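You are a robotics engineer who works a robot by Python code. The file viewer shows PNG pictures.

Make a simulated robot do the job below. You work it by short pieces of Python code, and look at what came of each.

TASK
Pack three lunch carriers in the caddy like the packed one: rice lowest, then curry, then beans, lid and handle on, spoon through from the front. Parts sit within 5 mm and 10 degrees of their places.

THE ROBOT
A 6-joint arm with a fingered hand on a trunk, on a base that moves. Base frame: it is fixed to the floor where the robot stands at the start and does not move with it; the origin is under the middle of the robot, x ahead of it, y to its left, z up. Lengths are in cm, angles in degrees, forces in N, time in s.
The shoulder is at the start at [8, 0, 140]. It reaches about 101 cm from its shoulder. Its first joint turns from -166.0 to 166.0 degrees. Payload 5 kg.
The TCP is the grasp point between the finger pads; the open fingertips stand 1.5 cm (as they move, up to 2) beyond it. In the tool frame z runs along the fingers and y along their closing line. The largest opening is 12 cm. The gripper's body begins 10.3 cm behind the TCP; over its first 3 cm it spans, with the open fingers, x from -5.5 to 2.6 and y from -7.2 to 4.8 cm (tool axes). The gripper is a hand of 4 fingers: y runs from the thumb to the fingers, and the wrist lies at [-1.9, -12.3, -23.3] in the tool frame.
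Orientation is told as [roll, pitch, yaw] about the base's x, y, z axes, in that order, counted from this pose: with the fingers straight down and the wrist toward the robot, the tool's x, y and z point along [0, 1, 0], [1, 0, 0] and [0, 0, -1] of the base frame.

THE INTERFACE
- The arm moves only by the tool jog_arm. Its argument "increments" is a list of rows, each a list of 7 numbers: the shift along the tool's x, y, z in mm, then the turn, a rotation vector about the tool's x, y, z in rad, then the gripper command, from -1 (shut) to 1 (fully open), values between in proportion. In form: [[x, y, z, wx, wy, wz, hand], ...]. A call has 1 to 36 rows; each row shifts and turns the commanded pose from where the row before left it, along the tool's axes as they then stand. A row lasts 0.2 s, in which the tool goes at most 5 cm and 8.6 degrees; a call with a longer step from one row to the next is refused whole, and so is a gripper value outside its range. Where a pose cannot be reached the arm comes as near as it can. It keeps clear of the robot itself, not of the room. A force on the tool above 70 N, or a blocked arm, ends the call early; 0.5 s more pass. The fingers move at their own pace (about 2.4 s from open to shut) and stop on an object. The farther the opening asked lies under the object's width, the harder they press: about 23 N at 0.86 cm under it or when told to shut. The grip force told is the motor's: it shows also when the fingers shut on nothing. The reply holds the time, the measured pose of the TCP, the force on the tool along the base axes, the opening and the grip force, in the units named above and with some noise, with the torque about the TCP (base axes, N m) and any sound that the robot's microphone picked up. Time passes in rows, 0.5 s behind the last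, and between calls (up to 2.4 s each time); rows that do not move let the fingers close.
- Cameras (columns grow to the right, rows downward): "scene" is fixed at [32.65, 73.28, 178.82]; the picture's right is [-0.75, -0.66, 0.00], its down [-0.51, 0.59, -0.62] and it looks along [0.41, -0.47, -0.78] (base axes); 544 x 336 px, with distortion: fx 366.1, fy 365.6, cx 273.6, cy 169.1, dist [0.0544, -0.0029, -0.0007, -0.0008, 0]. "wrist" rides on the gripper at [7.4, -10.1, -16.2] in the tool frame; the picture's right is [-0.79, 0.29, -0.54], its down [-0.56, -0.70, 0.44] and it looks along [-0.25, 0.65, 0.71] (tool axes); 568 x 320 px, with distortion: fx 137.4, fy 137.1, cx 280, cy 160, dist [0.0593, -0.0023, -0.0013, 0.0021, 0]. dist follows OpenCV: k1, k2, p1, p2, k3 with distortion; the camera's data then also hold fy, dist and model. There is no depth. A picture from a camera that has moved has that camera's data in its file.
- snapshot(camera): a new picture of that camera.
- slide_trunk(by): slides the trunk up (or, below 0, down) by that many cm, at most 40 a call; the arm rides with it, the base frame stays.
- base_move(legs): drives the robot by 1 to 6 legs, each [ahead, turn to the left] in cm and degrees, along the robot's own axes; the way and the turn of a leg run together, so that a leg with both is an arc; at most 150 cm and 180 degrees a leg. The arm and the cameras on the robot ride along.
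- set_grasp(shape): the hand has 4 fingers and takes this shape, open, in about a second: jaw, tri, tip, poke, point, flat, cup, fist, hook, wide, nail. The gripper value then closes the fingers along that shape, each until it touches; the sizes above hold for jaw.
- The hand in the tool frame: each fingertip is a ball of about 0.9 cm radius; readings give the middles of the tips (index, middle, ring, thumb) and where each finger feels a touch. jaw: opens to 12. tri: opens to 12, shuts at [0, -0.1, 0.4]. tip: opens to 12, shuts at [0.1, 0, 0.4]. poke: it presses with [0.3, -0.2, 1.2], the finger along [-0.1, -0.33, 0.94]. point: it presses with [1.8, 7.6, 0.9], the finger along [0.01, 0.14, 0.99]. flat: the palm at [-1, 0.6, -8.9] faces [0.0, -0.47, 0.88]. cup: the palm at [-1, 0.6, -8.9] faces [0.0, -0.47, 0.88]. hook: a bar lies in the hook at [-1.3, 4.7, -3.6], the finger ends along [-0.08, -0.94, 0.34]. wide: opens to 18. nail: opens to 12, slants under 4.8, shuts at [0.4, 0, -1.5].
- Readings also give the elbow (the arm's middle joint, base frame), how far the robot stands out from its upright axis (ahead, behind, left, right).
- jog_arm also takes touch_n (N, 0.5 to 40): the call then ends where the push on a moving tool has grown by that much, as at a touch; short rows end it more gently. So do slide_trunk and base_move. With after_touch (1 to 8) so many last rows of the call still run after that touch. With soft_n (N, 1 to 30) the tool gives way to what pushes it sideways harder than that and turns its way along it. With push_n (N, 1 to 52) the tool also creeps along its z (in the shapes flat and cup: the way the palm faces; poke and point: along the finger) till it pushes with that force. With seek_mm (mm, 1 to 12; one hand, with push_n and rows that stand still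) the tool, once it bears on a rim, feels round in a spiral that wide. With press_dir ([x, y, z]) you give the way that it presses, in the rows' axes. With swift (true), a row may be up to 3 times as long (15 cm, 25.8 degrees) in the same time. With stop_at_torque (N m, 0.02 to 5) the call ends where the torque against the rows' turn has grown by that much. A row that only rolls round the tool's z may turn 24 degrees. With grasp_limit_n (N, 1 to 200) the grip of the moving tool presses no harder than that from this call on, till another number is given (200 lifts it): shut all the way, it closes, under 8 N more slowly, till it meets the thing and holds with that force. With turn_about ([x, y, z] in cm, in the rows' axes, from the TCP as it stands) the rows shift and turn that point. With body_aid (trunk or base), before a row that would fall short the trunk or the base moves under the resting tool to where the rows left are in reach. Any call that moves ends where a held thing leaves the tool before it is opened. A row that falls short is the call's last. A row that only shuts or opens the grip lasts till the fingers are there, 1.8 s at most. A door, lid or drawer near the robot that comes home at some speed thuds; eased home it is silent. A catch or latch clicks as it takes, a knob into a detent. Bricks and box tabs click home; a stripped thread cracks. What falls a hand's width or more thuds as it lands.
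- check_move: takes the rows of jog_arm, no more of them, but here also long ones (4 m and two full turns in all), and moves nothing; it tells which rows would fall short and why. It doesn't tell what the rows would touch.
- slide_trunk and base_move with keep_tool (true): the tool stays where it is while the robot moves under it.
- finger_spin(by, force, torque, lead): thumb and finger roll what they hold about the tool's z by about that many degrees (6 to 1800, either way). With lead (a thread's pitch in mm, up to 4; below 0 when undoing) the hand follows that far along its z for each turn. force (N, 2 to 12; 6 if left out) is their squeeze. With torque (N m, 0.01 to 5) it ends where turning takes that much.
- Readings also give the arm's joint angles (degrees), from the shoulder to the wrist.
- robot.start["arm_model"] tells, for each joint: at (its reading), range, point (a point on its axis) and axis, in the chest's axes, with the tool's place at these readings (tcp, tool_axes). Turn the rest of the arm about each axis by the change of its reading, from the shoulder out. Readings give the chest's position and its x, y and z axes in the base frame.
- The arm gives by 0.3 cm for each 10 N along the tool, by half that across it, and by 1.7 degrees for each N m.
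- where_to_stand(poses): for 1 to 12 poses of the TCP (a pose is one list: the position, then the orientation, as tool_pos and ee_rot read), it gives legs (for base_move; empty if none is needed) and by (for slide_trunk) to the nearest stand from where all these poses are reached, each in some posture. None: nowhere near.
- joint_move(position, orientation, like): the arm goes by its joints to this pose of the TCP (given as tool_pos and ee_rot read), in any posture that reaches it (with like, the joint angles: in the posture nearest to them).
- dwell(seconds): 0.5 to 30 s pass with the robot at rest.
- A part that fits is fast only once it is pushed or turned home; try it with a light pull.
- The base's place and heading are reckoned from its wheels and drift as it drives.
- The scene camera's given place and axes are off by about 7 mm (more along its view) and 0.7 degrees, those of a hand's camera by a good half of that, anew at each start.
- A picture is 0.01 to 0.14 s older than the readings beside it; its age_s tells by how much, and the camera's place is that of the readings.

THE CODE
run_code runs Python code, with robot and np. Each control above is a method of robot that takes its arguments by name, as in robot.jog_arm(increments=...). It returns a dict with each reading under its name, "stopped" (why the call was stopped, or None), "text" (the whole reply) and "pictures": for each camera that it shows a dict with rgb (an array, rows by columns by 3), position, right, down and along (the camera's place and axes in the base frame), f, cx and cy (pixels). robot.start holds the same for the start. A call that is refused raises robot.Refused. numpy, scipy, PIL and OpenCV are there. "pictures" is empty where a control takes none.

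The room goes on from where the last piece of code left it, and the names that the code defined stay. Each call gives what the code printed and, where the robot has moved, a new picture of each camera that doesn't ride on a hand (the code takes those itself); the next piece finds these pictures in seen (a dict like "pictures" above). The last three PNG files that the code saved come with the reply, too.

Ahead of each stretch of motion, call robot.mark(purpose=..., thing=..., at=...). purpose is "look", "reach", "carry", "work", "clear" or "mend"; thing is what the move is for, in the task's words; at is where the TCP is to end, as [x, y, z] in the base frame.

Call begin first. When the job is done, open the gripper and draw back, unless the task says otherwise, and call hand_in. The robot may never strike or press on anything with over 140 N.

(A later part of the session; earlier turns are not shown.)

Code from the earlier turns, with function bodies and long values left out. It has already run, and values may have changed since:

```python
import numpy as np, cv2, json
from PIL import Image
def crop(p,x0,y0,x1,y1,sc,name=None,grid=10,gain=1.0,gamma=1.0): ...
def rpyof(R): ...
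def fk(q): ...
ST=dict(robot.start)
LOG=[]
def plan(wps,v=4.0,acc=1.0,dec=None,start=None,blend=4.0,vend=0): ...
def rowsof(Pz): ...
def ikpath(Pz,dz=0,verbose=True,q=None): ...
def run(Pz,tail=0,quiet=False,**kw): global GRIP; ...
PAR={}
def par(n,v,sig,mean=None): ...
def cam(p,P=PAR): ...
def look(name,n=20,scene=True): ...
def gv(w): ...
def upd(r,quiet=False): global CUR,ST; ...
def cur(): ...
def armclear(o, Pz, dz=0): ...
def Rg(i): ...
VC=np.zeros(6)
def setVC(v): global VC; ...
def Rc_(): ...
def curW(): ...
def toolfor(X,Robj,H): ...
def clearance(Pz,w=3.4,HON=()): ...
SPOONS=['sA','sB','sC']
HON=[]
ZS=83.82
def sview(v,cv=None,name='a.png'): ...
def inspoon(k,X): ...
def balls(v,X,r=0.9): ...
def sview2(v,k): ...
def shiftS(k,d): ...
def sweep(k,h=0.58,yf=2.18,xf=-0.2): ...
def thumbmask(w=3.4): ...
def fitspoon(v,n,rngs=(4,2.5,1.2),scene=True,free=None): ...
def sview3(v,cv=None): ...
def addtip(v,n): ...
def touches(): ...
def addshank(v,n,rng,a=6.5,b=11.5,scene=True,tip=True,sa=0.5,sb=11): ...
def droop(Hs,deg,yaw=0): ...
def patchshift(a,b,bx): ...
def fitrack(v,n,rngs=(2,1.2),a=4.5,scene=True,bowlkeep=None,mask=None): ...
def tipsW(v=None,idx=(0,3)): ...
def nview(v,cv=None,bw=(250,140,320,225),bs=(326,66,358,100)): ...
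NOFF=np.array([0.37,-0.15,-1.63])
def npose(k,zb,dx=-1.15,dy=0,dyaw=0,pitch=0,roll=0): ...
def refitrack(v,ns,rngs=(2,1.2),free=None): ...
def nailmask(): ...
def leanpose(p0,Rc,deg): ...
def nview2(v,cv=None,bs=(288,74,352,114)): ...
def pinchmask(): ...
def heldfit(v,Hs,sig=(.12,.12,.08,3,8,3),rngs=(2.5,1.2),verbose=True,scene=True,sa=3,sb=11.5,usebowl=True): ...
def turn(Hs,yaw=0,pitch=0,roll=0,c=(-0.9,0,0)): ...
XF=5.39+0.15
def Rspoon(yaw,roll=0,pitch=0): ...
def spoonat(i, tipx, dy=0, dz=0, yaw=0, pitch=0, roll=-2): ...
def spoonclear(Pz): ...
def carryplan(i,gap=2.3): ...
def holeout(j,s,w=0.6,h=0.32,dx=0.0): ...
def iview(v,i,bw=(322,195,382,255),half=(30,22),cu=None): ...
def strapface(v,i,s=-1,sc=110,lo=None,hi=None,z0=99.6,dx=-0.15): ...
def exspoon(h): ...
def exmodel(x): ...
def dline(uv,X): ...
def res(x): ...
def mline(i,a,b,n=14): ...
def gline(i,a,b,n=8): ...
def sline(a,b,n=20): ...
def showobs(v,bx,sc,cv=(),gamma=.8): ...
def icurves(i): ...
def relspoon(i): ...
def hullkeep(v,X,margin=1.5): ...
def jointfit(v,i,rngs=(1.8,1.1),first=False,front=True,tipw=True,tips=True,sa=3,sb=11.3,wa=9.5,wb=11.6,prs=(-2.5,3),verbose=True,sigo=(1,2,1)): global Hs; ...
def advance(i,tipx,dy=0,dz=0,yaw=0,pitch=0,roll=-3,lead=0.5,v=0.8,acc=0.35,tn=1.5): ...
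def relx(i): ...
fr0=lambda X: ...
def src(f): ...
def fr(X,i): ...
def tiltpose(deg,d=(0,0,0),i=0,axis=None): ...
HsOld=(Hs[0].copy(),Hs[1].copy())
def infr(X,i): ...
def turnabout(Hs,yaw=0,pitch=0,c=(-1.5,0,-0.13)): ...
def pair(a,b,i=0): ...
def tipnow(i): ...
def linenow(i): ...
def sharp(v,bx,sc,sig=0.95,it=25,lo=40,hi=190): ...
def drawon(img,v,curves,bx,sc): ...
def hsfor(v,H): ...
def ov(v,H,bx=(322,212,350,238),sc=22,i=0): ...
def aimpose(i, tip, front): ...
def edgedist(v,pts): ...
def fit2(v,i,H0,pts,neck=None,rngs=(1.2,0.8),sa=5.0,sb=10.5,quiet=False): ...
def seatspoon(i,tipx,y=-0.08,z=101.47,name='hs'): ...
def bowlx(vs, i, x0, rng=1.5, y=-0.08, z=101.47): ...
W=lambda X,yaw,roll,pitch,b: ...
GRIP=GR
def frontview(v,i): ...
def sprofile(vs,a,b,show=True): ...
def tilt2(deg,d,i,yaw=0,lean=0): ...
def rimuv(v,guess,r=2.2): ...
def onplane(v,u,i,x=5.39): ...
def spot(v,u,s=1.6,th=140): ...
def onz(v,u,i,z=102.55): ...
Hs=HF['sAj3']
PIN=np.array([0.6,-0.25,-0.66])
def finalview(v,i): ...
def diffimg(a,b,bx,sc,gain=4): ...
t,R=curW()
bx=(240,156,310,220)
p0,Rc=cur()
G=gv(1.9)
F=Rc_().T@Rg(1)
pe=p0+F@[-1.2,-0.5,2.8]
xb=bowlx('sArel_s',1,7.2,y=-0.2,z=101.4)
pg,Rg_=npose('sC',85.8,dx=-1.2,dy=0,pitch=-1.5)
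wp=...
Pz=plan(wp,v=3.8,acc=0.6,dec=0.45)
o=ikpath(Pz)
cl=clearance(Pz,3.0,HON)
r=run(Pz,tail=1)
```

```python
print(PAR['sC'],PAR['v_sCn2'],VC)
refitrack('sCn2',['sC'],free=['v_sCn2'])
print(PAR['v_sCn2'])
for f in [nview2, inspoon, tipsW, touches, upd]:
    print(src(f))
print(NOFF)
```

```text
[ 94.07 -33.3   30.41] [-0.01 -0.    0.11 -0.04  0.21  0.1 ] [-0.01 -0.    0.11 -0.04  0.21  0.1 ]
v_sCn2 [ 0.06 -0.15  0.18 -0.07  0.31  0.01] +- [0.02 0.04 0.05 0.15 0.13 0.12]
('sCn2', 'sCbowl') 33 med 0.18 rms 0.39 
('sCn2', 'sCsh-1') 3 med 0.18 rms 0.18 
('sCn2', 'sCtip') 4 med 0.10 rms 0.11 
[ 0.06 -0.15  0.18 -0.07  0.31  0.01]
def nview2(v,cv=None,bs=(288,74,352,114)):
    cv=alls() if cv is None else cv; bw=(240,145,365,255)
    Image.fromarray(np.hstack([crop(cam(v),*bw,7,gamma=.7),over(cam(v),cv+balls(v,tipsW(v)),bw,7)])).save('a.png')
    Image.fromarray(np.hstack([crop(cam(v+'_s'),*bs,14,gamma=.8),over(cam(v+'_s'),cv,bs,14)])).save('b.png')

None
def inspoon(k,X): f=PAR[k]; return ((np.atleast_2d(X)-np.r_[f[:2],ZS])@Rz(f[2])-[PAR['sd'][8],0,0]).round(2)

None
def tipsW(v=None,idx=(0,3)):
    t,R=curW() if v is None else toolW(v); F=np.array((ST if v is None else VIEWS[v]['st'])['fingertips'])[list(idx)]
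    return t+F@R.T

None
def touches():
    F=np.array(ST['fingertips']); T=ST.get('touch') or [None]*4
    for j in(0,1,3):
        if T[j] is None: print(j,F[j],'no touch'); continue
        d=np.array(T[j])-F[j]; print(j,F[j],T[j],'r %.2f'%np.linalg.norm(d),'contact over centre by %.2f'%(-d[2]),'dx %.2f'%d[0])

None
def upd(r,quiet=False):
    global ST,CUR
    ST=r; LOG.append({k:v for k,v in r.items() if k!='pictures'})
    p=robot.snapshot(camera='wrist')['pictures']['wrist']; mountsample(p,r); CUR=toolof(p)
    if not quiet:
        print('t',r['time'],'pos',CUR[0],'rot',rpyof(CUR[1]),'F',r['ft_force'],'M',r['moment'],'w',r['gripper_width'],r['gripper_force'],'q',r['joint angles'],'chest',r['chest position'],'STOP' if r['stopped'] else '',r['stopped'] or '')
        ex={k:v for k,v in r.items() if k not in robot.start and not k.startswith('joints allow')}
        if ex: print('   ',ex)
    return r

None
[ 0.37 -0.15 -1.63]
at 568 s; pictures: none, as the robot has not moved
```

```python
setVC('sCn2')
p,R=npose('sC',ZS,dx=-1.2,dy=0,pitch=-1.5)
print(ZS,p,rpyof(R),cur()[0])
print(inspoon('sC',tipsW('sCn2')), tipsW('sCn2'))
nview2('sCn2')
# earlier successful grasps for comparison
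for l in LOG:
    if l.get('gripper_force',0)>3 and l['time']>380 and l['tool_pos'][2]<84: print(l['time'],l['tool_pos'],l['ee_rot'],l['gripper_width'],l['gripper_force'],l.get('touch'))
```

```text
83.82 [ 94.28 -35.02  82.01] [  0.    -1.5  120.02] [ 94.41 -35.17  84.15]
[[ 2.38  1.84  2.11]
 [ 2.49 -2.02  2.11]] [[ 92.08 -32.34  85.93]
 [ 94.12 -35.61  85.93]]
477.3 [93.81, -30.22, 82.98] [-0.2, -1.6, 105.7] 0.75 5.6 [[0.24, 0.62, -0.71], None, None, [-0.23, -1.08, -0.68]]
528.0 [91.86, -26.3, 82.94] [-0.4, -1.2, 115.8] 0.94 4.5 [[0.08, 0.68, -0.71], None, None, [-0.15, -0.91, -0.67]]
at 568 s; pictures: a.png, b.png
```

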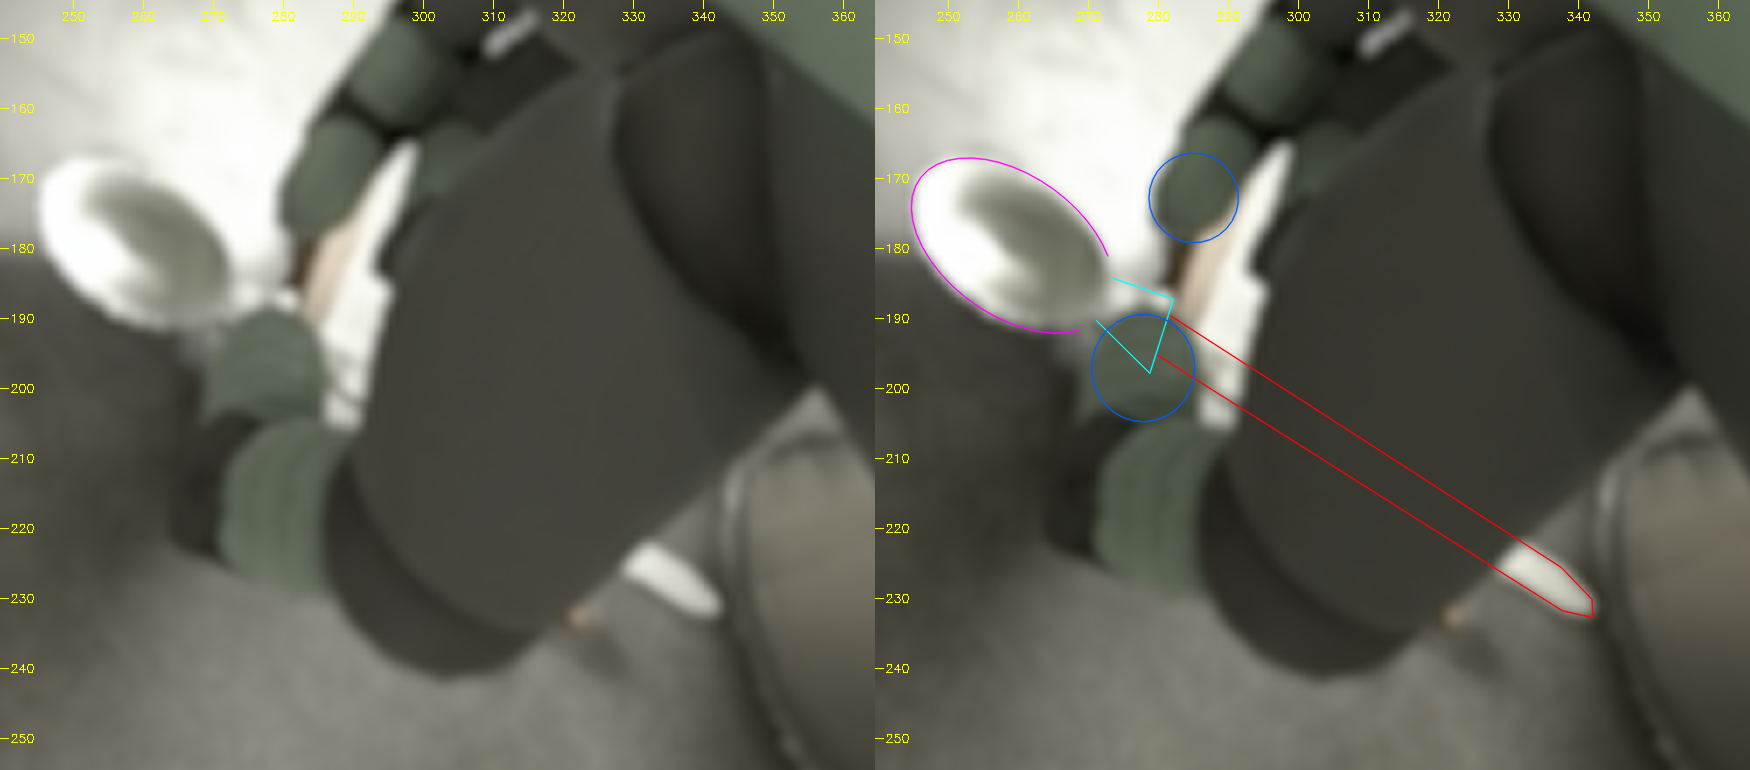

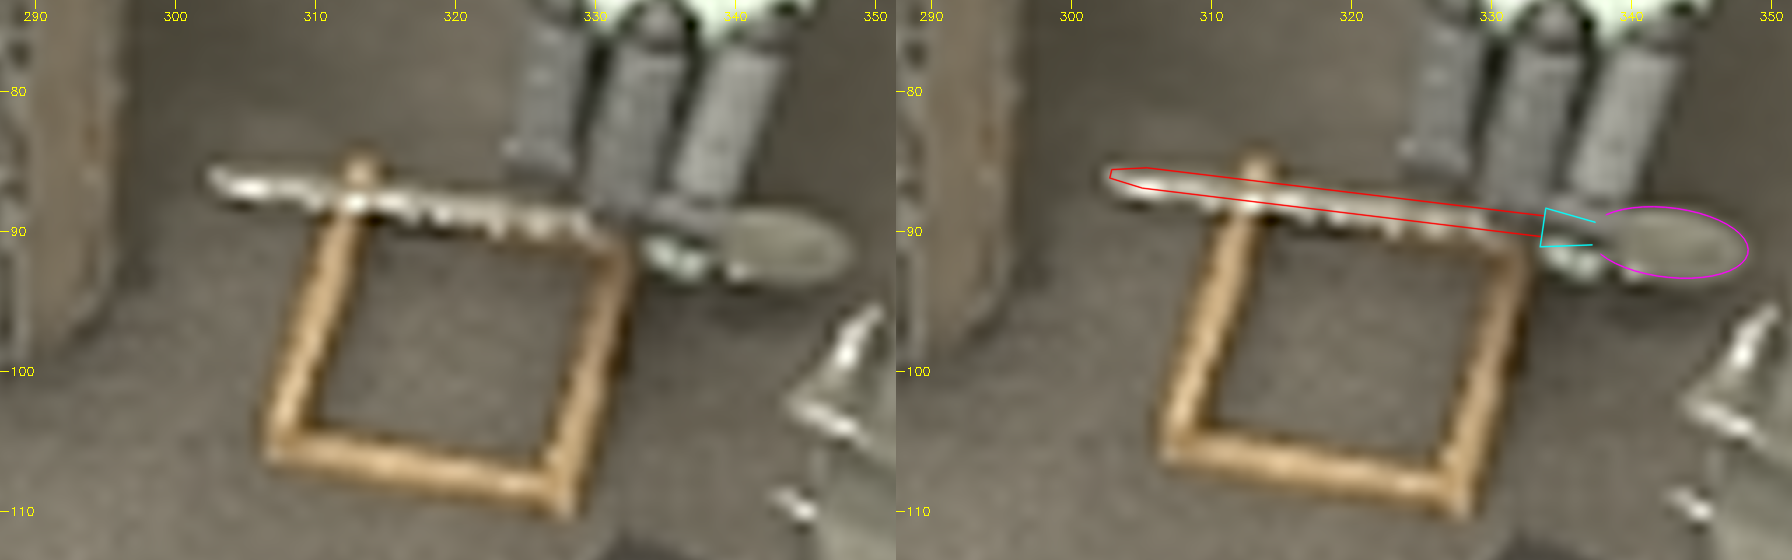

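```python
p,R=npose('sC',ZS+0.93,dx=-1.2,dy=0,pitch=-1.5)
print(p)
Pz=plan([(p,R,None)],v=0.6,acc=0.3,dec=0.2); o=ikpath(Pz)
print(len(Pz))
print(robot.check_move(increments=rowsof(Pz))['text'])
r=run(Pz,tail=1,touch_n=2.0); touches()
look('sCn3',n=20); PAR['v_sCn3'][:]=VC
print(inspoon('sC',tipsW('sCn3')))
nview2('sCn3')
```

```text
[ 94.28 -35.02  82.94]
rows 5 ikerr 0.51 qmin [  30.   54.    0.    4.   36.  -85. -122.] qmax [  30.   58.    0.   16.   36.  -79. -118.] dq 5.0 elbow zmin [ 72. -51. 123.]
6
would fall short: row 2, 4 (row 2: the arm is stretched; short by 0.4 cm and 0.0 degrees; the last pose is in reach with the trunk moved by -15.0 cm; with body_aid the robot looks for a place from which the rows are in reach)
fingertips at the last pose, as now bent (base frame): [[93.1, -33.6, 84.6], [95.7, -34.9, 88.6], [97.8, -34.2, 89.5], [95.2, -37.0, 84.7]]
t 569.1 pos [ 94.19 -35.28  83.79] rot [ -0.18  -1.05 119.98] F [-0.2, -0.5, -1.3] M [0.01, 0.01, -0.03] w 1.95 0.0 q [30.3, 57.1, 0.0, 7.4, 35.9, -81.2, -121.0] chest [31.85, -61.96, 143.9]  
    {'out of reach, approached as far as the arm can': 'row 3 (row 3: the arm is stretched; short by 0.5 cm and 0.0 degrees)'}
0 [ 0.44  1.88 -1.54] no touch
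1 [-1.17 -0.31 -5.64] no touch
3 [ 0.33 -1.97 -1.65] no touch
[[ 2.14  1.85  1.73]
 [ 2.25 -2.    1.76]]
at 569 s; pictures: scene, a.png, b.png
```

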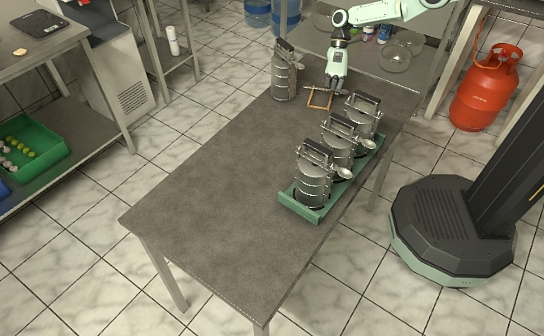

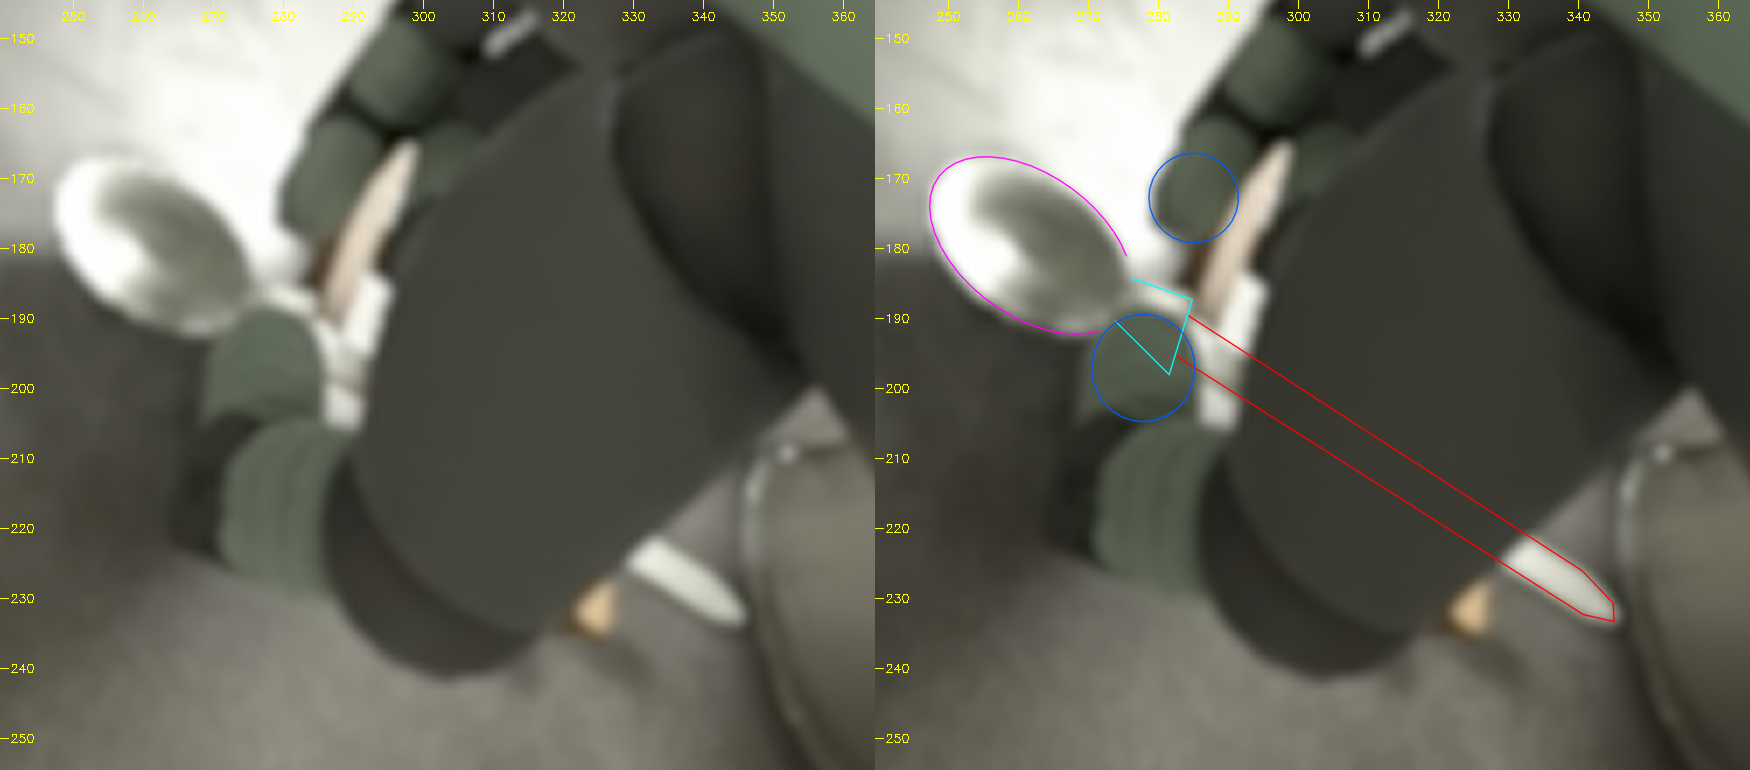

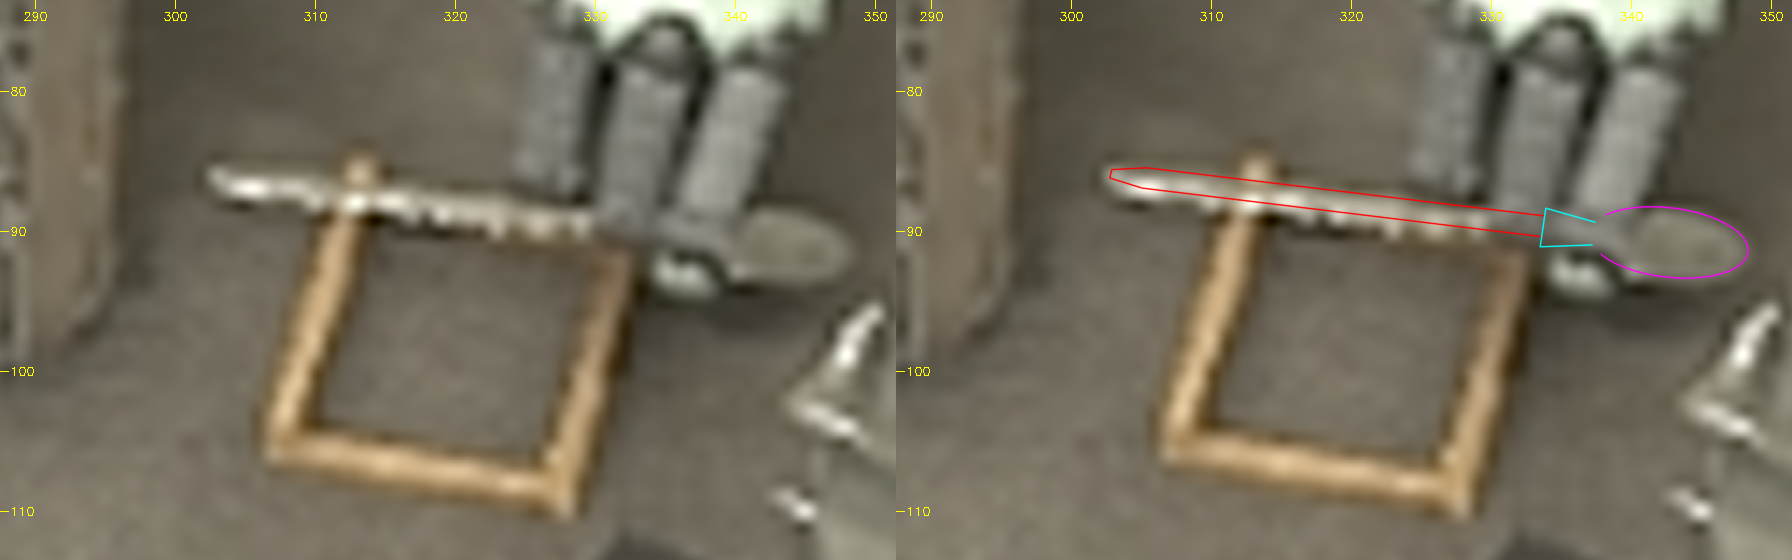

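```python
p,R=npose('sC',ZS+0.93,dx=-1.2,dy=0,pitch=-1.5)
print('HsOld',HsOld)
Hs_save=Hs
for dz in (-2,-3,-4):
    print('dz',dz)
    Hs=HsOld
    X0,Rs=p+R@Hs[0],R@Hs[1]
    Wq=lambda X,yaw,roll,b:(*toolfor(X,Rspoon(yaw,roll),Hs),None,b)
    wp=[(p,R,None,0.2),(p+[0,0,2],R,None,1),Wq([90.5,-36,89],28,-6,3),Wq([73,-29.5,96],8,-5,8),Wq([50,-26,101.7],2,-3,9),(*spoonat(2,-XF-3.1,-4),None,3),(*spoonat(2,-XF-2.3),None,1),(*spoonat(2,6.5),None)]
    Pz=plan(wp,v=2.5,acc=0.5,dec=0.4); o=ikpath(Pz,dz=dz); print(armclear(o,Pz,dz)); print(o[[0,2,-8,-1],:8].round(1))
Hs=Hs_save
```

```text
HsOld (array([-1.06, -0.16, -0.85]), array([[-1.  ,  0.06,  0.  ],
       [ 0.06,  0.97,  0.22],
       [ 0.01,  0.22, -0.98]]))
dz -2
rows 36 ikerr 122.34 qmin [   4.  124.    0.    2.   58. -115. -172.] qmax [  48.  124.    0.    2.  131.  -47. -172.] dq 33.0 elbow zmin [ 70. -58. 168.]
(np.float64(63.1), array([ 62., -37., 168.]))
[[  42.5  124.     0.     2.    73.2 -112.7 -172.    98.6]
 [  45.6  124.     0.     2.    83.9 -115.  -172.   103.4]
 [   4.7  124.     0.     2.    62.7  -78.8 -172.    96. ]
 [   9.3  124.     0.     2.    76.8  -55.8 -172.   102.9]]
dz -3
rows 36 ikerr 121.46 qmin [   5.  124.    0.    2.   57. -115. -172.] qmax [  48.  124.    0.    2.  133.  -47. -172.] dq 34.0 elbow zmin [ 70. -58. 167.]
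(np.float64(62.4), array([ 63., -37., 167.]))
[[  42.4  124.     0.     2.    69.9 -111.  -172.    96.5]
 [  45.5  124.     0.     2.    81.2 -114.8 -172.   101.3]
 [   4.9  124.     0.     2.    62.4  -85.6 -172.    93.2]
 [   9.6  124.     0.     2.    70.3  -61.1 -172.    99.4]]
dz -4
rows 36 ikerr 120.36 qmin [   5.  124.    0.    2.   57. -115. -172.] qmax [  48.  124.    0.    2.  133.  -47. -172.] dq 34.0 elbow zmin [ 70. -58. 166.]
(np.float64(61.6), array([ 63., -37., 166.]))
[[  42.4  124.     0.     2.    69.  -110.6 -172.    95.2]
 [  45.5  124.     0.     2.    81.3 -114.9 -172.   100.5]
 [   5.1  124.     0.     2.    64.5  -96.2 -172.    90.2]
 [  10.1  124.     0.     2.    63.5  -73.  -172.    93.6]]
at 569 s; pictures: none, as the robot has not moved
```

```python
Hs_save=Hs
for dz in (-2,-3,-4):
    print('dz',dz)
    Hs=HsOld
    Wq=lambda X,yaw,roll,b:(*toolfor(X,Rspoon(yaw,roll),Hs),None,b)
    wp=[(p,R,None,0.2),(p+[0,0,2],R,None,1),Wq([90.5,-36,89],28,-6,3),Wq([73,-29.5,96],8,-5,8),Wq([50,-26,101.7],2,-3,9),(*spoonat(2,-XF-3.1,-4),None,3),(*spoonat(2,-XF-2.3),None,1),(*spoonat(2,6.5),None)]
    Pz=plan(wp,v=2.5,acc=0.5,dec=0.4); o=ikpath(Pz,dz=dz,q=[30,48,0,28,36,-85,-118]); print(armclear(o,Pz,dz)); print(o[[0,2,-8,-1],:8].round(1))
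Hs=Hs_save
print([ (j['range']) for j in robot.start['arm_model']['joints']] if 'joints' in robot.start['arm_model'] else robot.start['arm_model'])
```

```text
dz -2
rows 36 ikerr 0.01 qmin [ -18.  -15.    0.   26.   23. -108. -114.] qmax [ 34.  50.   0. 147.  47. -90. -23.] dq 11.0 elbow zmin [ 38. -57. 101.]
(np.float64(24.6), array([ 45., -48., 102.]))
[[  30.3   47.6    0.    31.2   35.5  -92.9 -112.7    0. ]
 [  30.2   49.7    0.    25.8   35.8  -90.5 -114.4    0. ]
 [ -12.2    0.5    0.   132.2   26.8  -91.6  -26.8    0. ]
 [  -1.3    9.6    0.   120.8   33.6  -93.7  -35.1    0. ]]
dz -3
rows 36 ikerr 0.60 qmin [ -18.  -14.    0.   31.   23. -109. -112.] qmax [ 34.  48.   0. 147.  47. -92. -22.] dq 10.0 elbow zmin [ 38. -57. 100.]
(np.float64(24.5), array([ 45., -48., 102.]))
[[  30.3   46.5    0.    35.1   35.6  -95.1 -111.     0. ]
 [  30.2   48.1    0.    30.9   35.9  -93.3 -112.4    0. ]
 [ -12.2    1.5    0.   133.2   26.8  -93.4  -26.     0. ]
 [  -1.3   10.4    0.   121.7   33.7  -95.1  -34.2    0. ]]
dz -4
rows 36 ikerr 1.43 qmin [ -18.  -12.    0.   35.   23. -110. -111.] qmax [ 34.  47.   0. 147.  47. -94. -21.] dq 10.0 elbow zmin [ 38. -57.  99.]
(np.float64(24.4), array([ 46., -48., 101.]))
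[[  30.3   45.7    0.    38.3   35.8  -97.2 -109.6    0. ]
 [  30.2   47.     0.    34.8   36.   -95.6 -110.7    0. ]
 [ -12.2    2.6    0.   134.1   26.9  -95.1  -25.1    0. ]
 [  -1.3   11.3    0.   122.5   33.8  -96.5  -33.2    0. ]]
{'at': [31.51, 13.5, 0.0, 136.02, 20.36, -115.17, -17.05], 'range': [[-164.0, 164.0], [-66.0, 124.0], [0.0, 0.0], [2.0, 147.0], [-164.0, 164.0], [-115.0, 115.0], [-172.0, 172.0]], 'point': [[7.99, 0.01, 10.51], [7.99, 0.01, 0.01], [10.42, -1.48, -11.87], [19.3, -6.93, -38.68], [26.85, -11.55, -31.27], [36.84, -17.68, -11.35], [41.07, -17.69, -16.93]], 'axis': [[0.0001, -0.0001, -1.0], [-0.5227, -0.8525, 0.0], [0.0, 0.0, 0.0], [-0.5227, -0.8525, 0.0], [0.4324, -0.2651, 0.8618], [-0.2343, -0.956, -0.1765], [0.6042, -0.001, -0.7969]], 'slides': [False, False, False, False, False, False, False], 'tcp': [49.21, -15.76, -34.61], 'tool_axes': [[0.0008, 1.0, -0.0007], [1.0, -0.0007, 0.003], [0.003, -0.0007, -1.0]]}
at 569 s; pictures: none, as the robot has not moved
```

```python
robot.mark(purpose='reach',thing='spoon',at=[float(x) for x in p.round(1)])
r=upd(robot.slide_trunk(by=-2,keep_tool=True))
print(r['text'][:600])
touches()
look('sCn4',n=20); PAR['v_sCn4'][:]=VC
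refitrack('sCn4',['sC'],free=['v_sCn4'])
print(inspoon('sC',tipsW('sCn4')))
nview2('sCn4')
```

```text
t 573.6 pos [ 94.36 -35.28  83.62] rot [ -0.1   -0.94 119.93] F [-0.3, 0.2, 0.3] M [0.03, -0.02, 0.02] w 1.95 0.1 q [30.3, 59.7, 0.0, 2.6, 36.2, -79.5, -122.3] chest [31.76, -61.95, 143.21]  
    {'out of reach, approached as far as the arm can': 'row 1'}
time: 573.6
tool_pos: [94.28, -35.26, 83.82]
ee_rot: [-0.1, -1.0, 120.0]
ft_force: [-0.3, 0.2, 0.3]
moment: [0.03, -0.02, 0.02]
gripper_width: 1.95
gripper_force: 0.1
shape: nail
fingertips: [[0.44, 1.88, -1.54], [-1.17, -0.31, -5.64], [-3.32, -0.79, -6.47], [0.33, -1.97, -1.65]]
joint angles: [30.3, 59.7, 0.0, 2.6, 36.2, -79.5, -122.3]
elbow: [74.52, -50.38, 125.91]
out of reach, approached as far as the arm can: row 1
trunk travel left (down, up): [-71.1, 12.9]
robot x, y, heading: [31.83, -62.14, 40.3]
stands out: [71.1, 29.6, 33.8, 39.7]
chest position: [31.76, -61.95, 143.21]
chest axes: 
0 [ 0.44  1.88 -1.54] no touch
1 [-1.17 -0.31 -5.64] no touch
3 [ 0.33 -1.97 -1.65] no touch
v_sCn4 [-0.05  0.02  0.08  0.01  0.02 -0.04] +- [0.02 0.03 0.03 0.1  0.09 0.09]
('sCn4', 'sCbowl') 31 med 0.25 rms 0.42 
('sCn4', 'sCsh-1') 3 med 0.17 rms 0.15 
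('sCn4', 'sCtip') 4 med 0.07 rms 0.10 
[[ 2.27  1.98  1.45]
 [ 2.37 -1.87  1.5 ]]
at 574 s; pictures: scene, a.png, b.png
```

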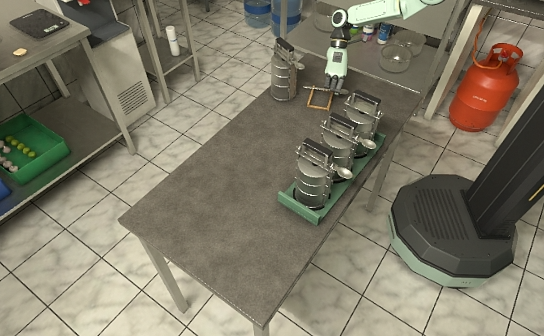

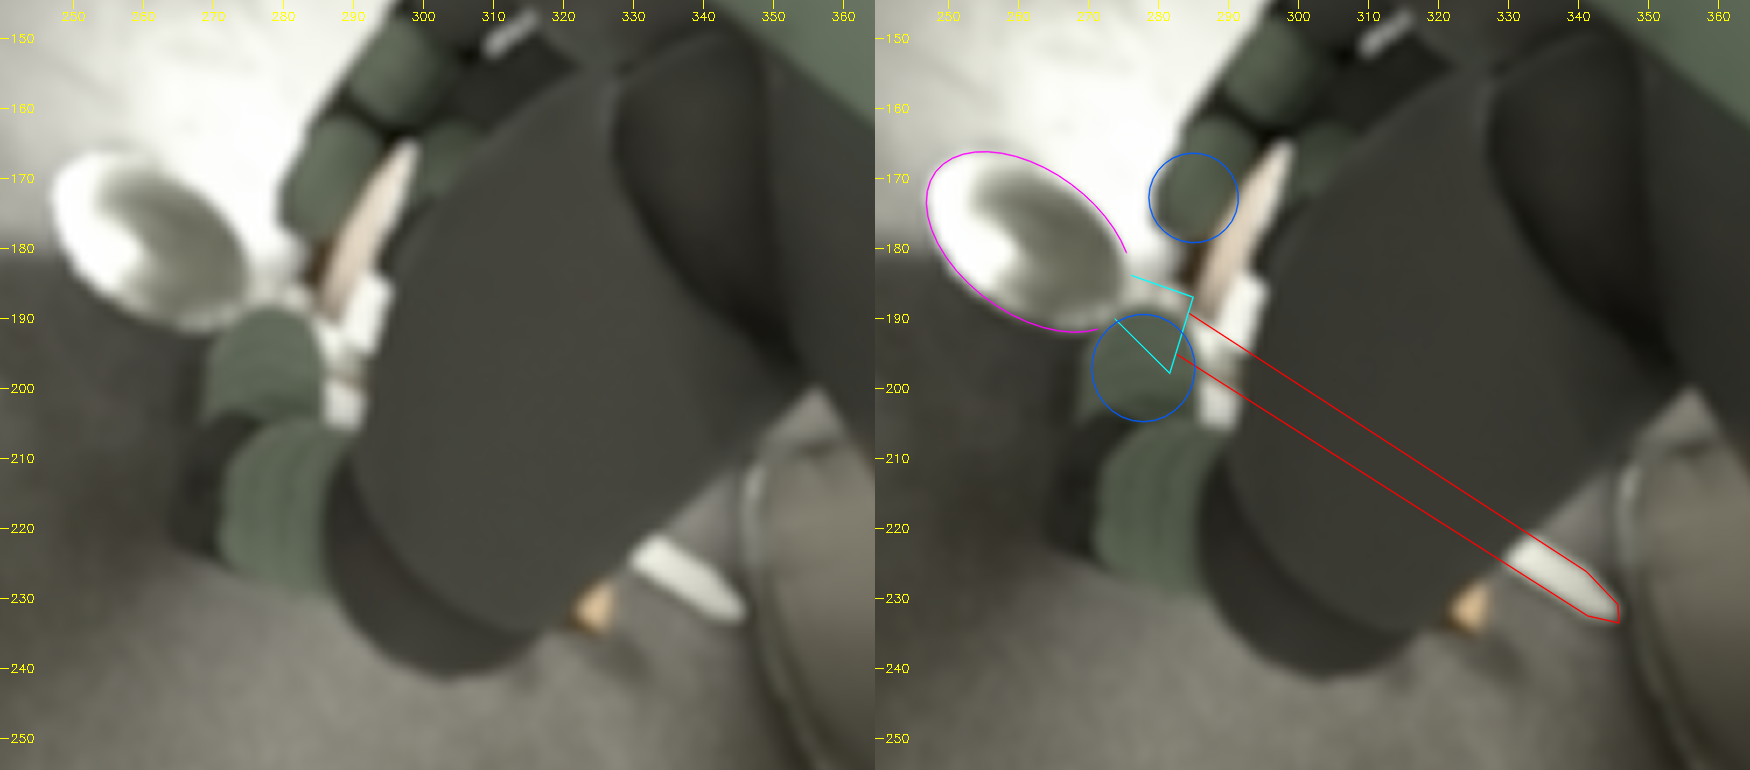

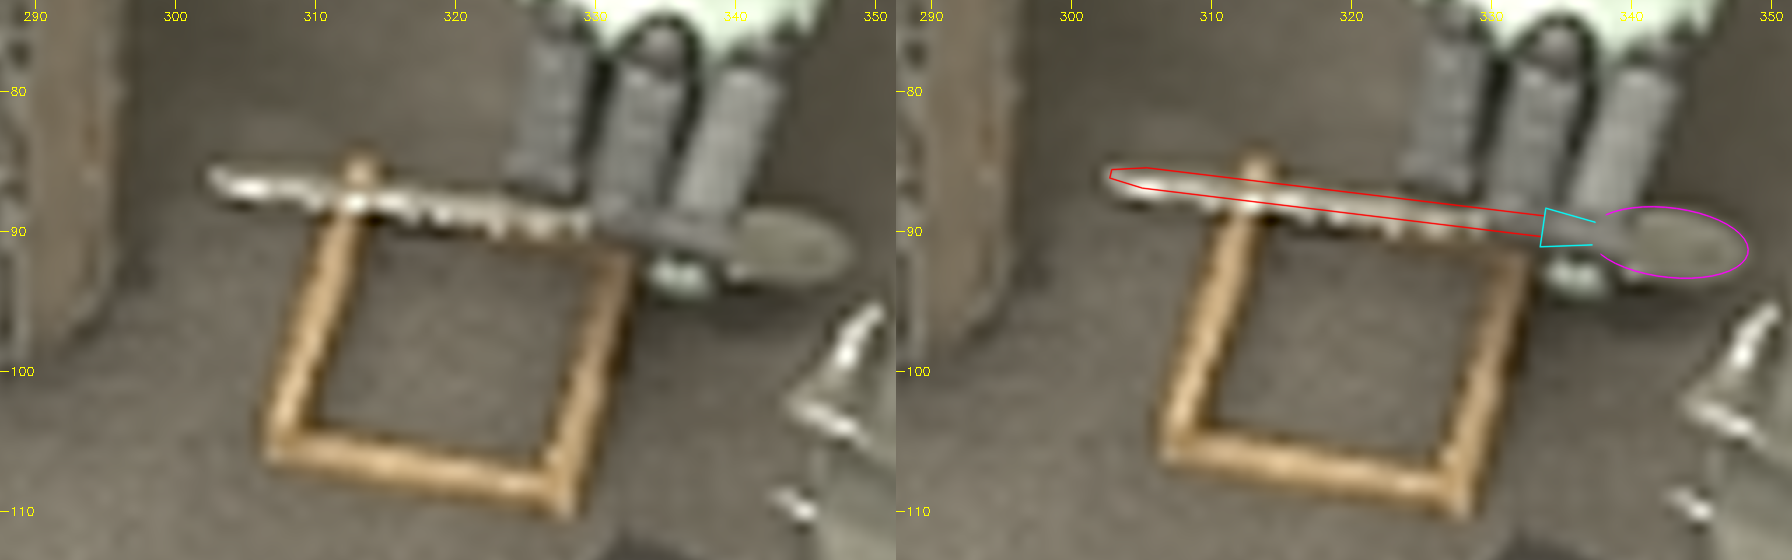

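```python
q=np.array(ST['joint angles'],float)
for q4 in (2,2.6,4,6,8,10,12,14,16,20,25,30):
    qq=q.copy(); qq[3]=q4; pts=fk(qq)[2]; print(q4,np.linalg.norm(pts[5]-pts[1]).round(3))
setVC('sCn4')
p,R=npose('sC',ZS+0.85,dx=-1.2,dy=0,pitch=-1.5); print(p,cur()[0])
for tgt,nm in ((p,'down'),(cur()[0]+[0,0,0.5],'up.5'),(cur()[0]+[0,0,1.5],'up1.5'),(cur()[0]+[0,0,3],'up3')):
    Pz=plan([(tgt,R,None)],v=0.6,acc=0.3,dec=0.2)
    print(nm,len(Pz),robot.check_move(increments=rowsof(Pz))['text'])
Pz=plan([(p,R,None)],v=0.6,acc=0.3,dec=0.2); print(ikpath(Pz,q=[30,48,0,28,36,-85,-118]).round(1))
```

```text
2 74.831
2.6 74.863
4 74.932
6 75.01
8 75.066
10 75.099
12 75.11
14 75.098
16 75.063
20 74.925
25 74.625
30 74.185
[ 94.39 -35.18  82.97] [ 94.36 -35.28  83.62]
down 5 would fall short: row 3 (row 3: the arm is stretched; short by 0.3 cm and 0.0 degrees; the last pose is in reach with the trunk moved by -15.0 cm; with body_aid the robot looks for a place from which the rows are in reach)
fingertips at the last pose, as now bent (base frame): [[93.0, -33.7, 84.6], [95.6, -35.0, 88.6], [97.7, -34.3, 89.5], [95.1, -37.0, 84.7]]
up.5 4 every row is in reach
fingertips at the last pose, as now bent (base frame): [[93.0, -33.8, 85.8], [95.6, -35.1, 89.8], [97.6, -34.4, 90.7], [95.1, -37.1, 85.8]]
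up1.5 6 every row is in reach
fingertips at the last pose, as now bent (base frame): [[93.0, -33.8, 86.8], [95.6, -35.1, 90.8], [97.7, -34.4, 91.7], [95.1, -37.1, 86.8]]
up3 9 would fall short: row 4, 7 (row 4: joint 3 at its end (1 is at the shoulder); short by 0.7 cm and 0.0 degrees; another posture of the arm reaches the last pose; with body_aid the robot looks for a place from which the rows are in reach)
fingertips at the last pose, as now bent (base frame): [[93.0, -33.8, 88.3], [95.6, -35.1, 92.3], [97.7, -34.4, 93.2], [95.1, -37.1, 88.4]]
rows 4 ikerr 0.37 qmin [  30.   52.    0.    7.   35.  -87. -121.] qmax [  30.   57.    0.   19.   36.  -81. -117.] dq 4.0 elbow zmin [ 72. -51. 121.]
[[  30.3   52.3    0.    18.8   35.4  -86.6 -117.     0.    71.9  -50.7  121.4]
 [  30.3   53.6    0.    15.9   35.6  -85.3 -118.     0.    72.4  -50.6  122.2]
 [  30.4   55.2    0.    11.9   35.9  -83.3 -119.5    0.1   72.9  -50.6  123.1]
 [  30.4   56.9    0.     7.7   36.1  -81.5 -120.9    0.3   73.5  -50.5  124.3]
 [  30.4   57.3    0.     6.9   36.1  -81.1 -121.3    0.4   73.6  -50.5  124.5]]
at 574 s; pictures: scene
```

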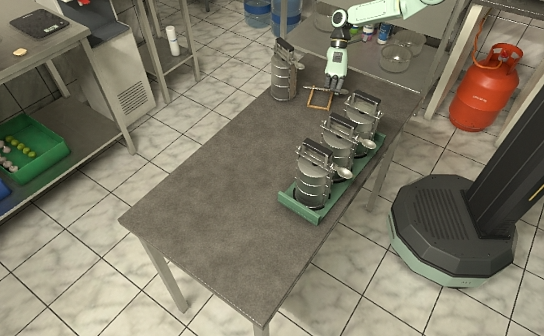

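```python
pj=np.array([94.39,-35.18,85.6])
o=ikpath([(pj,R,0)],q=[30,48,0,28,36,-90,-116]); qj=o[0,:7]; print(qj.round(2),rpyof(R))
cp=np.array(ST['chest position']); CA=np.array(ST['chest axes']).T; q=np.array(ST['joint angles'],float)
for f_ in np.linspace(0,1,9):
    t_=fk(q+(qj-q)*f_); print(f_,(CA@t_[0]+cp).round(2),rpyof(CA@t_[1]))
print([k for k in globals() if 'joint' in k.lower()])
print(sum(1 for l in LOG if 'joint_move' in str(l.get('text',''))))
```

```text
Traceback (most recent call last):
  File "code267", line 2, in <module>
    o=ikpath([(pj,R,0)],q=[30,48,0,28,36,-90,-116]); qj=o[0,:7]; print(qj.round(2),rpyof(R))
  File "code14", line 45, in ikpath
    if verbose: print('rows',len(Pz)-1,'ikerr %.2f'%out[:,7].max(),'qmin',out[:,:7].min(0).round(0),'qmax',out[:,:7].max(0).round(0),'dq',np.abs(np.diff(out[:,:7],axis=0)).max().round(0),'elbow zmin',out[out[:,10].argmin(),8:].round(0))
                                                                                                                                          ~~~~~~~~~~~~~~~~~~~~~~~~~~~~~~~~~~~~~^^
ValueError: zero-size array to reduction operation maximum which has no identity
at 574 s; pictures: none, as the robot has not moved
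```

```python
o=ikpath([(pj,R,0)],q=[30,48,0,28,36,-90,-116],verbose=False); qj=o[0,:7]; print(qj.round(2),o[0,7],rpyof(R))
cp=np.array(ST['chest position']); CA=np.array(ST['chest axes']).T; q=np.array(ST['joint angles'],float)
for f_ in np.linspace(0,1,9):
    t_=fk(q+(qj-q)*f_); print(f_,(CA@t_[0]+cp).round(2),rpyof(CA@t_[1]))
jq=np.array([l['joint angles'] for l in LOG if 'joint angles' in l]); print(len(jq))
```

```text
[  30.4    48.9     0.     29.21   35.83  -92.72 -113.03] 0.0008350707889590526 [  0.    -1.5  120.02]
0.0 [ 94.23 -35.22  83.72] [ -0.18  -1.08 119.98]
0.125 [ 94.44 -35.13  83.87] [ -0.2   -1.24 119.95]
0.25 [ 94.6  -35.06  84.05] [ -0.21  -1.37 119.93]
0.375 [ 94.7  -35.02  84.25] [ -0.21  -1.47 119.92]
0.5 [ 94.75 -35.    84.48] [ -0.19  -1.54 119.93]
0.625 [ 94.74 -35.01  84.73] [ -0.16  -1.58 119.94]
0.75 [ 94.67 -35.05  85.  ] [ -0.12  -1.58 119.96]
0.875 [ 94.56 -35.1   85.29] [ -0.07  -1.56 119.99]
1.0 [ 94.38 -35.18  85.6 ] [ -0.    -1.5  120.02]
185
at 574 s; pictures: none, as the robot has not moved
```

```python
robot.mark(purpose='mend',thing='spoon',at=[float(x) for x in pj])
r=upd(robot.joint_move(position=[float(x) for x in pj],orientation=[0.0,-1.5,120.02],like=[float(x) for x in qj]))
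touches()
```

```text
t 575.4 pos [ 94.46 -35.09  85.5 ] rot [ -0.2   -1.47 119.97] F [-0.7, 1.5, 0.5] M [0.05, 0.0, -0.04] w 1.95 0.1 q [30.4, 48.1, 0.0, 30.7, 35.9, -93.1, -112.6] chest [31.74, -61.95, 143.21]  
0 [ 0.44  1.88 -1.54] no touch
1 [-1.17 -0.31 -5.64] no touch
3 [ 0.33 -1.97 -1.65] no touch
at 575 s; pictures: scene
```

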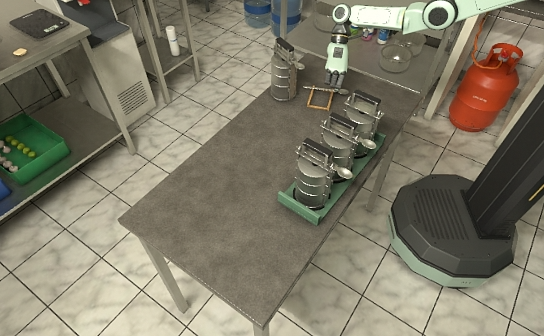

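```python
robot.mark(purpose='reach',thing='spoon',at=[94.4,-35.2,83.0])
r=upd(robot.slide_trunk(by=-2.0,touch_n=2.5)); touches()
look('sCn5',n=20); PAR['v_sCn5'][:]=VC
refitrack('sCn5',['sC'],free=['v_sCn5'])
print(inspoon('sC',tipsW('sCn5')))
nview2('sCn5')
```

```text
t 577.1 pos [ 94.63 -35.14  83.63] rot [ -0.18  -1.4  119.87] F [-0.5, -0.8, 0.5] M [-0.03, 0.01, 0.0] w 1.95 0.1 q [30.4, 48.6, 0.0, 29.6, 35.9, -92.7, -113.0] chest [31.94, -61.99, 141.36]  
0 [ 0.44  1.88 -1.54] no touch
1 [-1.17 -0.31 -5.64] no touch
3 [ 0.33 -1.97 -1.65] no touch
v_sCn5 [-0.16 -0.09 -0.02 -0.01  0.06 -0.03] +- [0.02 0.03 0.03 0.1  0.09 0.09]
('sCn5', 'sCbowl') 32 med 0.39 rms 0.47 
('sCn5', 'sCsh-1') 3 med 0.13 rms 0.14 
('sCn5', 'sCtip') 4 med 0.25 rms 0.24 
[[ 2.43  1.91  1.38]
 [ 2.53 -1.94  1.4 ]]
at 577 s; pictures: scene, a.png, b.png
```

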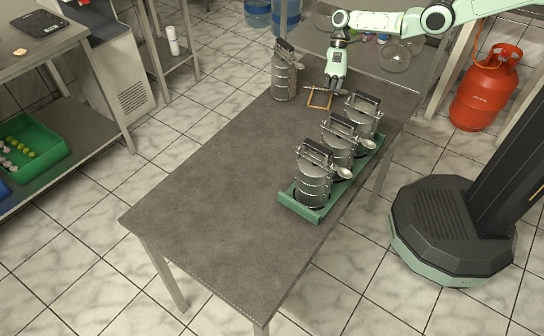

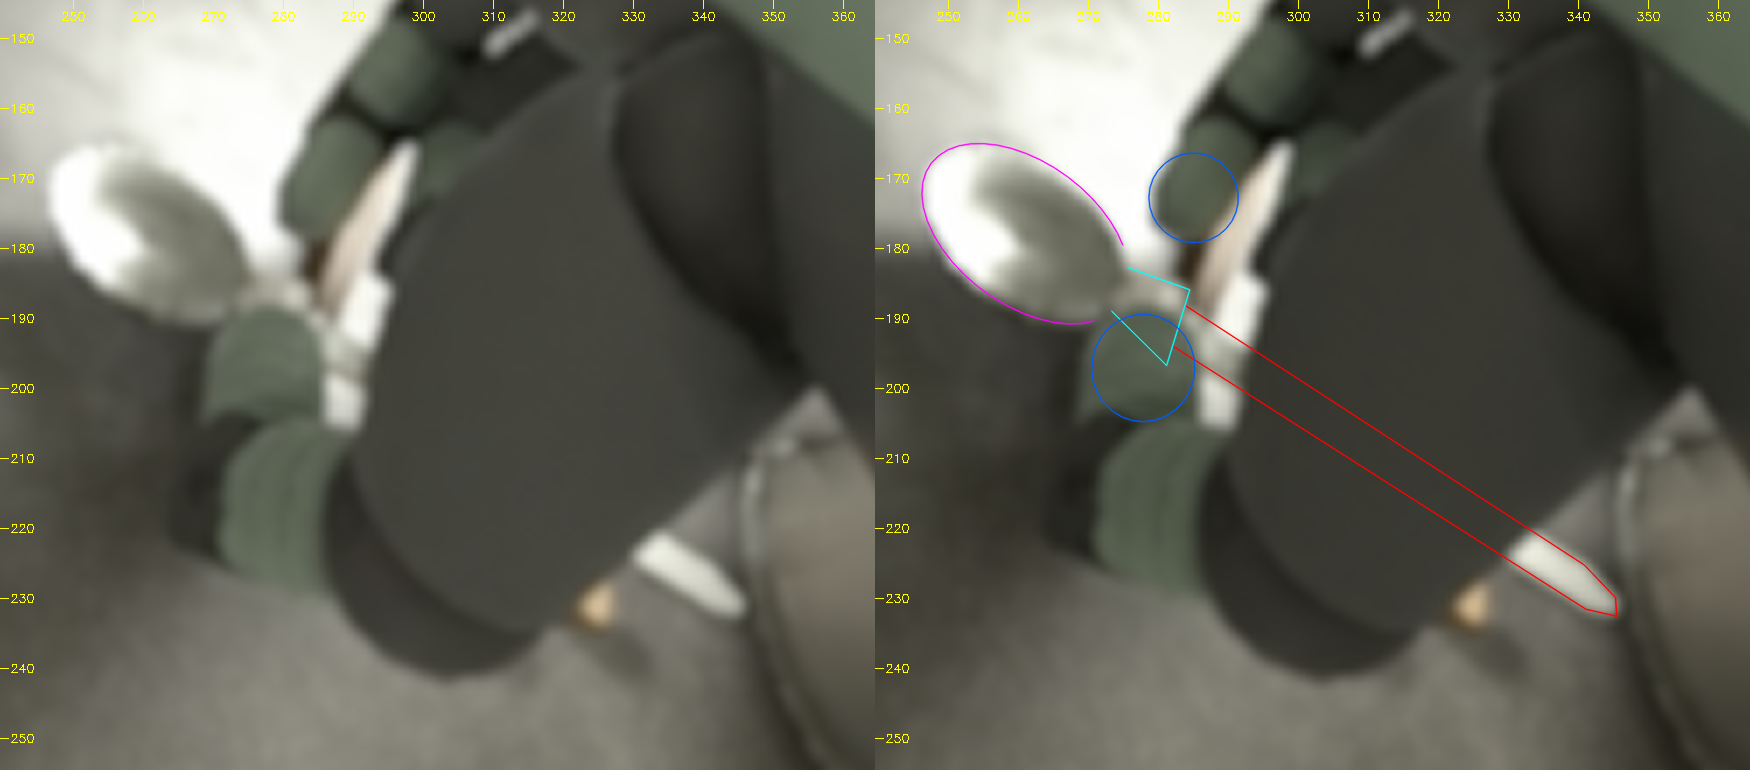

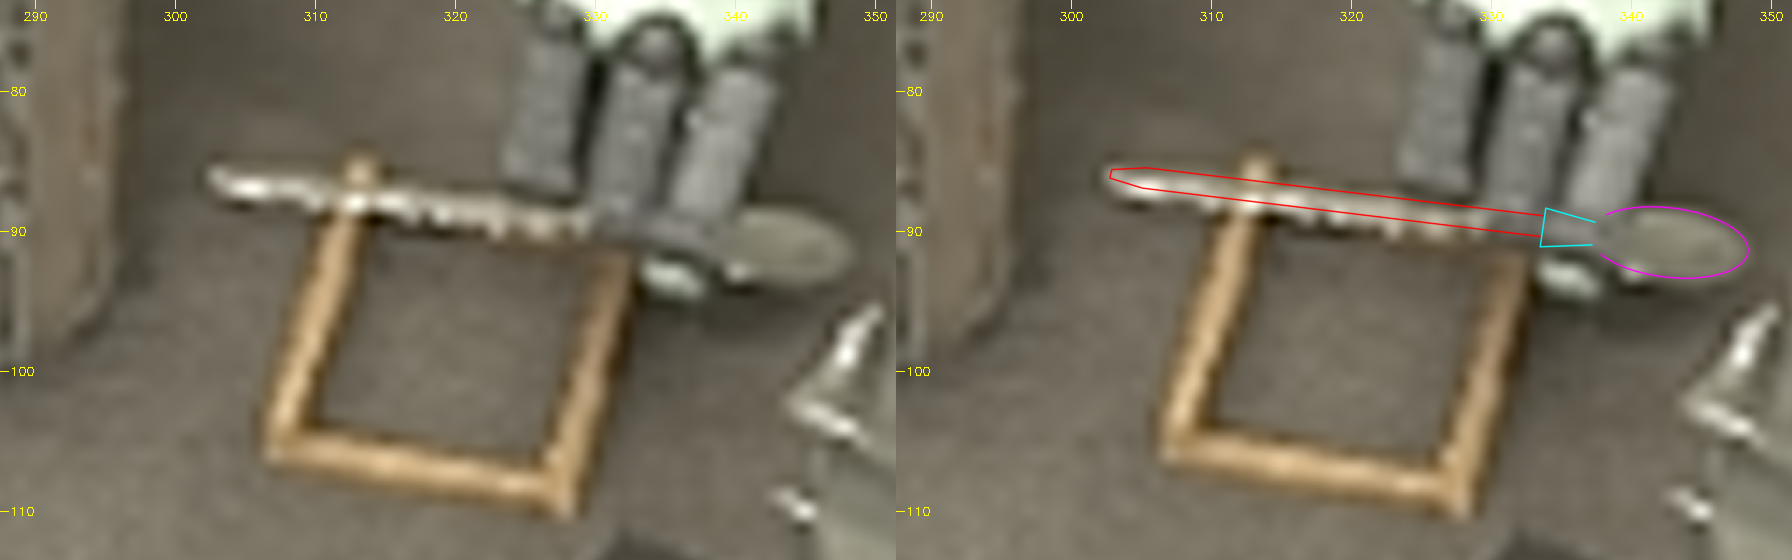

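```python
setVC('sCn5')
p,R=npose('sC',ZS+0.80,dx=-1.2,dy=0,pitch=-1.5); print(p-cur()[0])
Pz=plan([(p,R,None)],v=0.5,acc=0.3,dec=0.2); o=ikpath(Pz)
ck=robot.check_move(increments=rowsof(Pz))['text']; print(ck); assert 'every row' in ck and o[:,3].min()>20
r=run(Pz,tail=1,touch_n=2.0); touches()
look('sCn6',n=20); PAR['v_sCn6'][:]=VC
refitrack('sCn6',['sC'],free=['v_sCn6'])
print(inspoon('sC',tipsW('sCn6')))
nview2('sCn6')
```

```text
[-0.14  0.06 -0.62]
rows 4 ikerr 0.01 qmin [  30.   49.    0.   26.   36.  -92. -114.] qmax [  30.   50.    0.   29.   36.  -91. -113.] dq 1.0 elbow zmin [ 71. -51. 117.]
every row is in reach
fingertips at the last pose, as now bent (base frame): [[93.0, -33.7, 84.5], [95.6, -35.0, 88.6], [97.6, -34.3, 89.4], [95.0, -37.0, 84.6]]
t 578.3 pos [ 94.37 -35.06  82.96] rot [ -0.22  -1.56 120.03] F [0.4, 0.3, 0.3] M [0.01, 0.0, -0.05] w 1.95 0.1 q [30.4, 48.7, 0.0, 28.5, 35.8, -91.8, -113.6] chest [31.92, -61.99, 141.37]  
0 [ 0.44  1.88 -1.54] no touch
1 [-1.17 -0.31 -5.64] no touch
3 [ 0.33 -1.97 -1.65] no touch
v_sCn6 [-0.1  -0.11  0.04  0.01  0.04 -0.11] +- [0.02 0.03 0.03 0.1  0.09 0.08]
('sCn6', 'sCbowl') 33 med 0.53 rms 0.57 
('sCn6', 'sCsh-1') 4 med 0.31 rms 0.33 
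('sCn6', 'sCsh1') 3 med 0.08 rms 0.18 
('sCn6', 'sCtip') 4 med 0.11 rms 0.15 
[[ 2.28  2.06  0.77]
 [ 2.38 -1.79  0.77]]
at 578 s; pictures: scene, a.png, b.png
```

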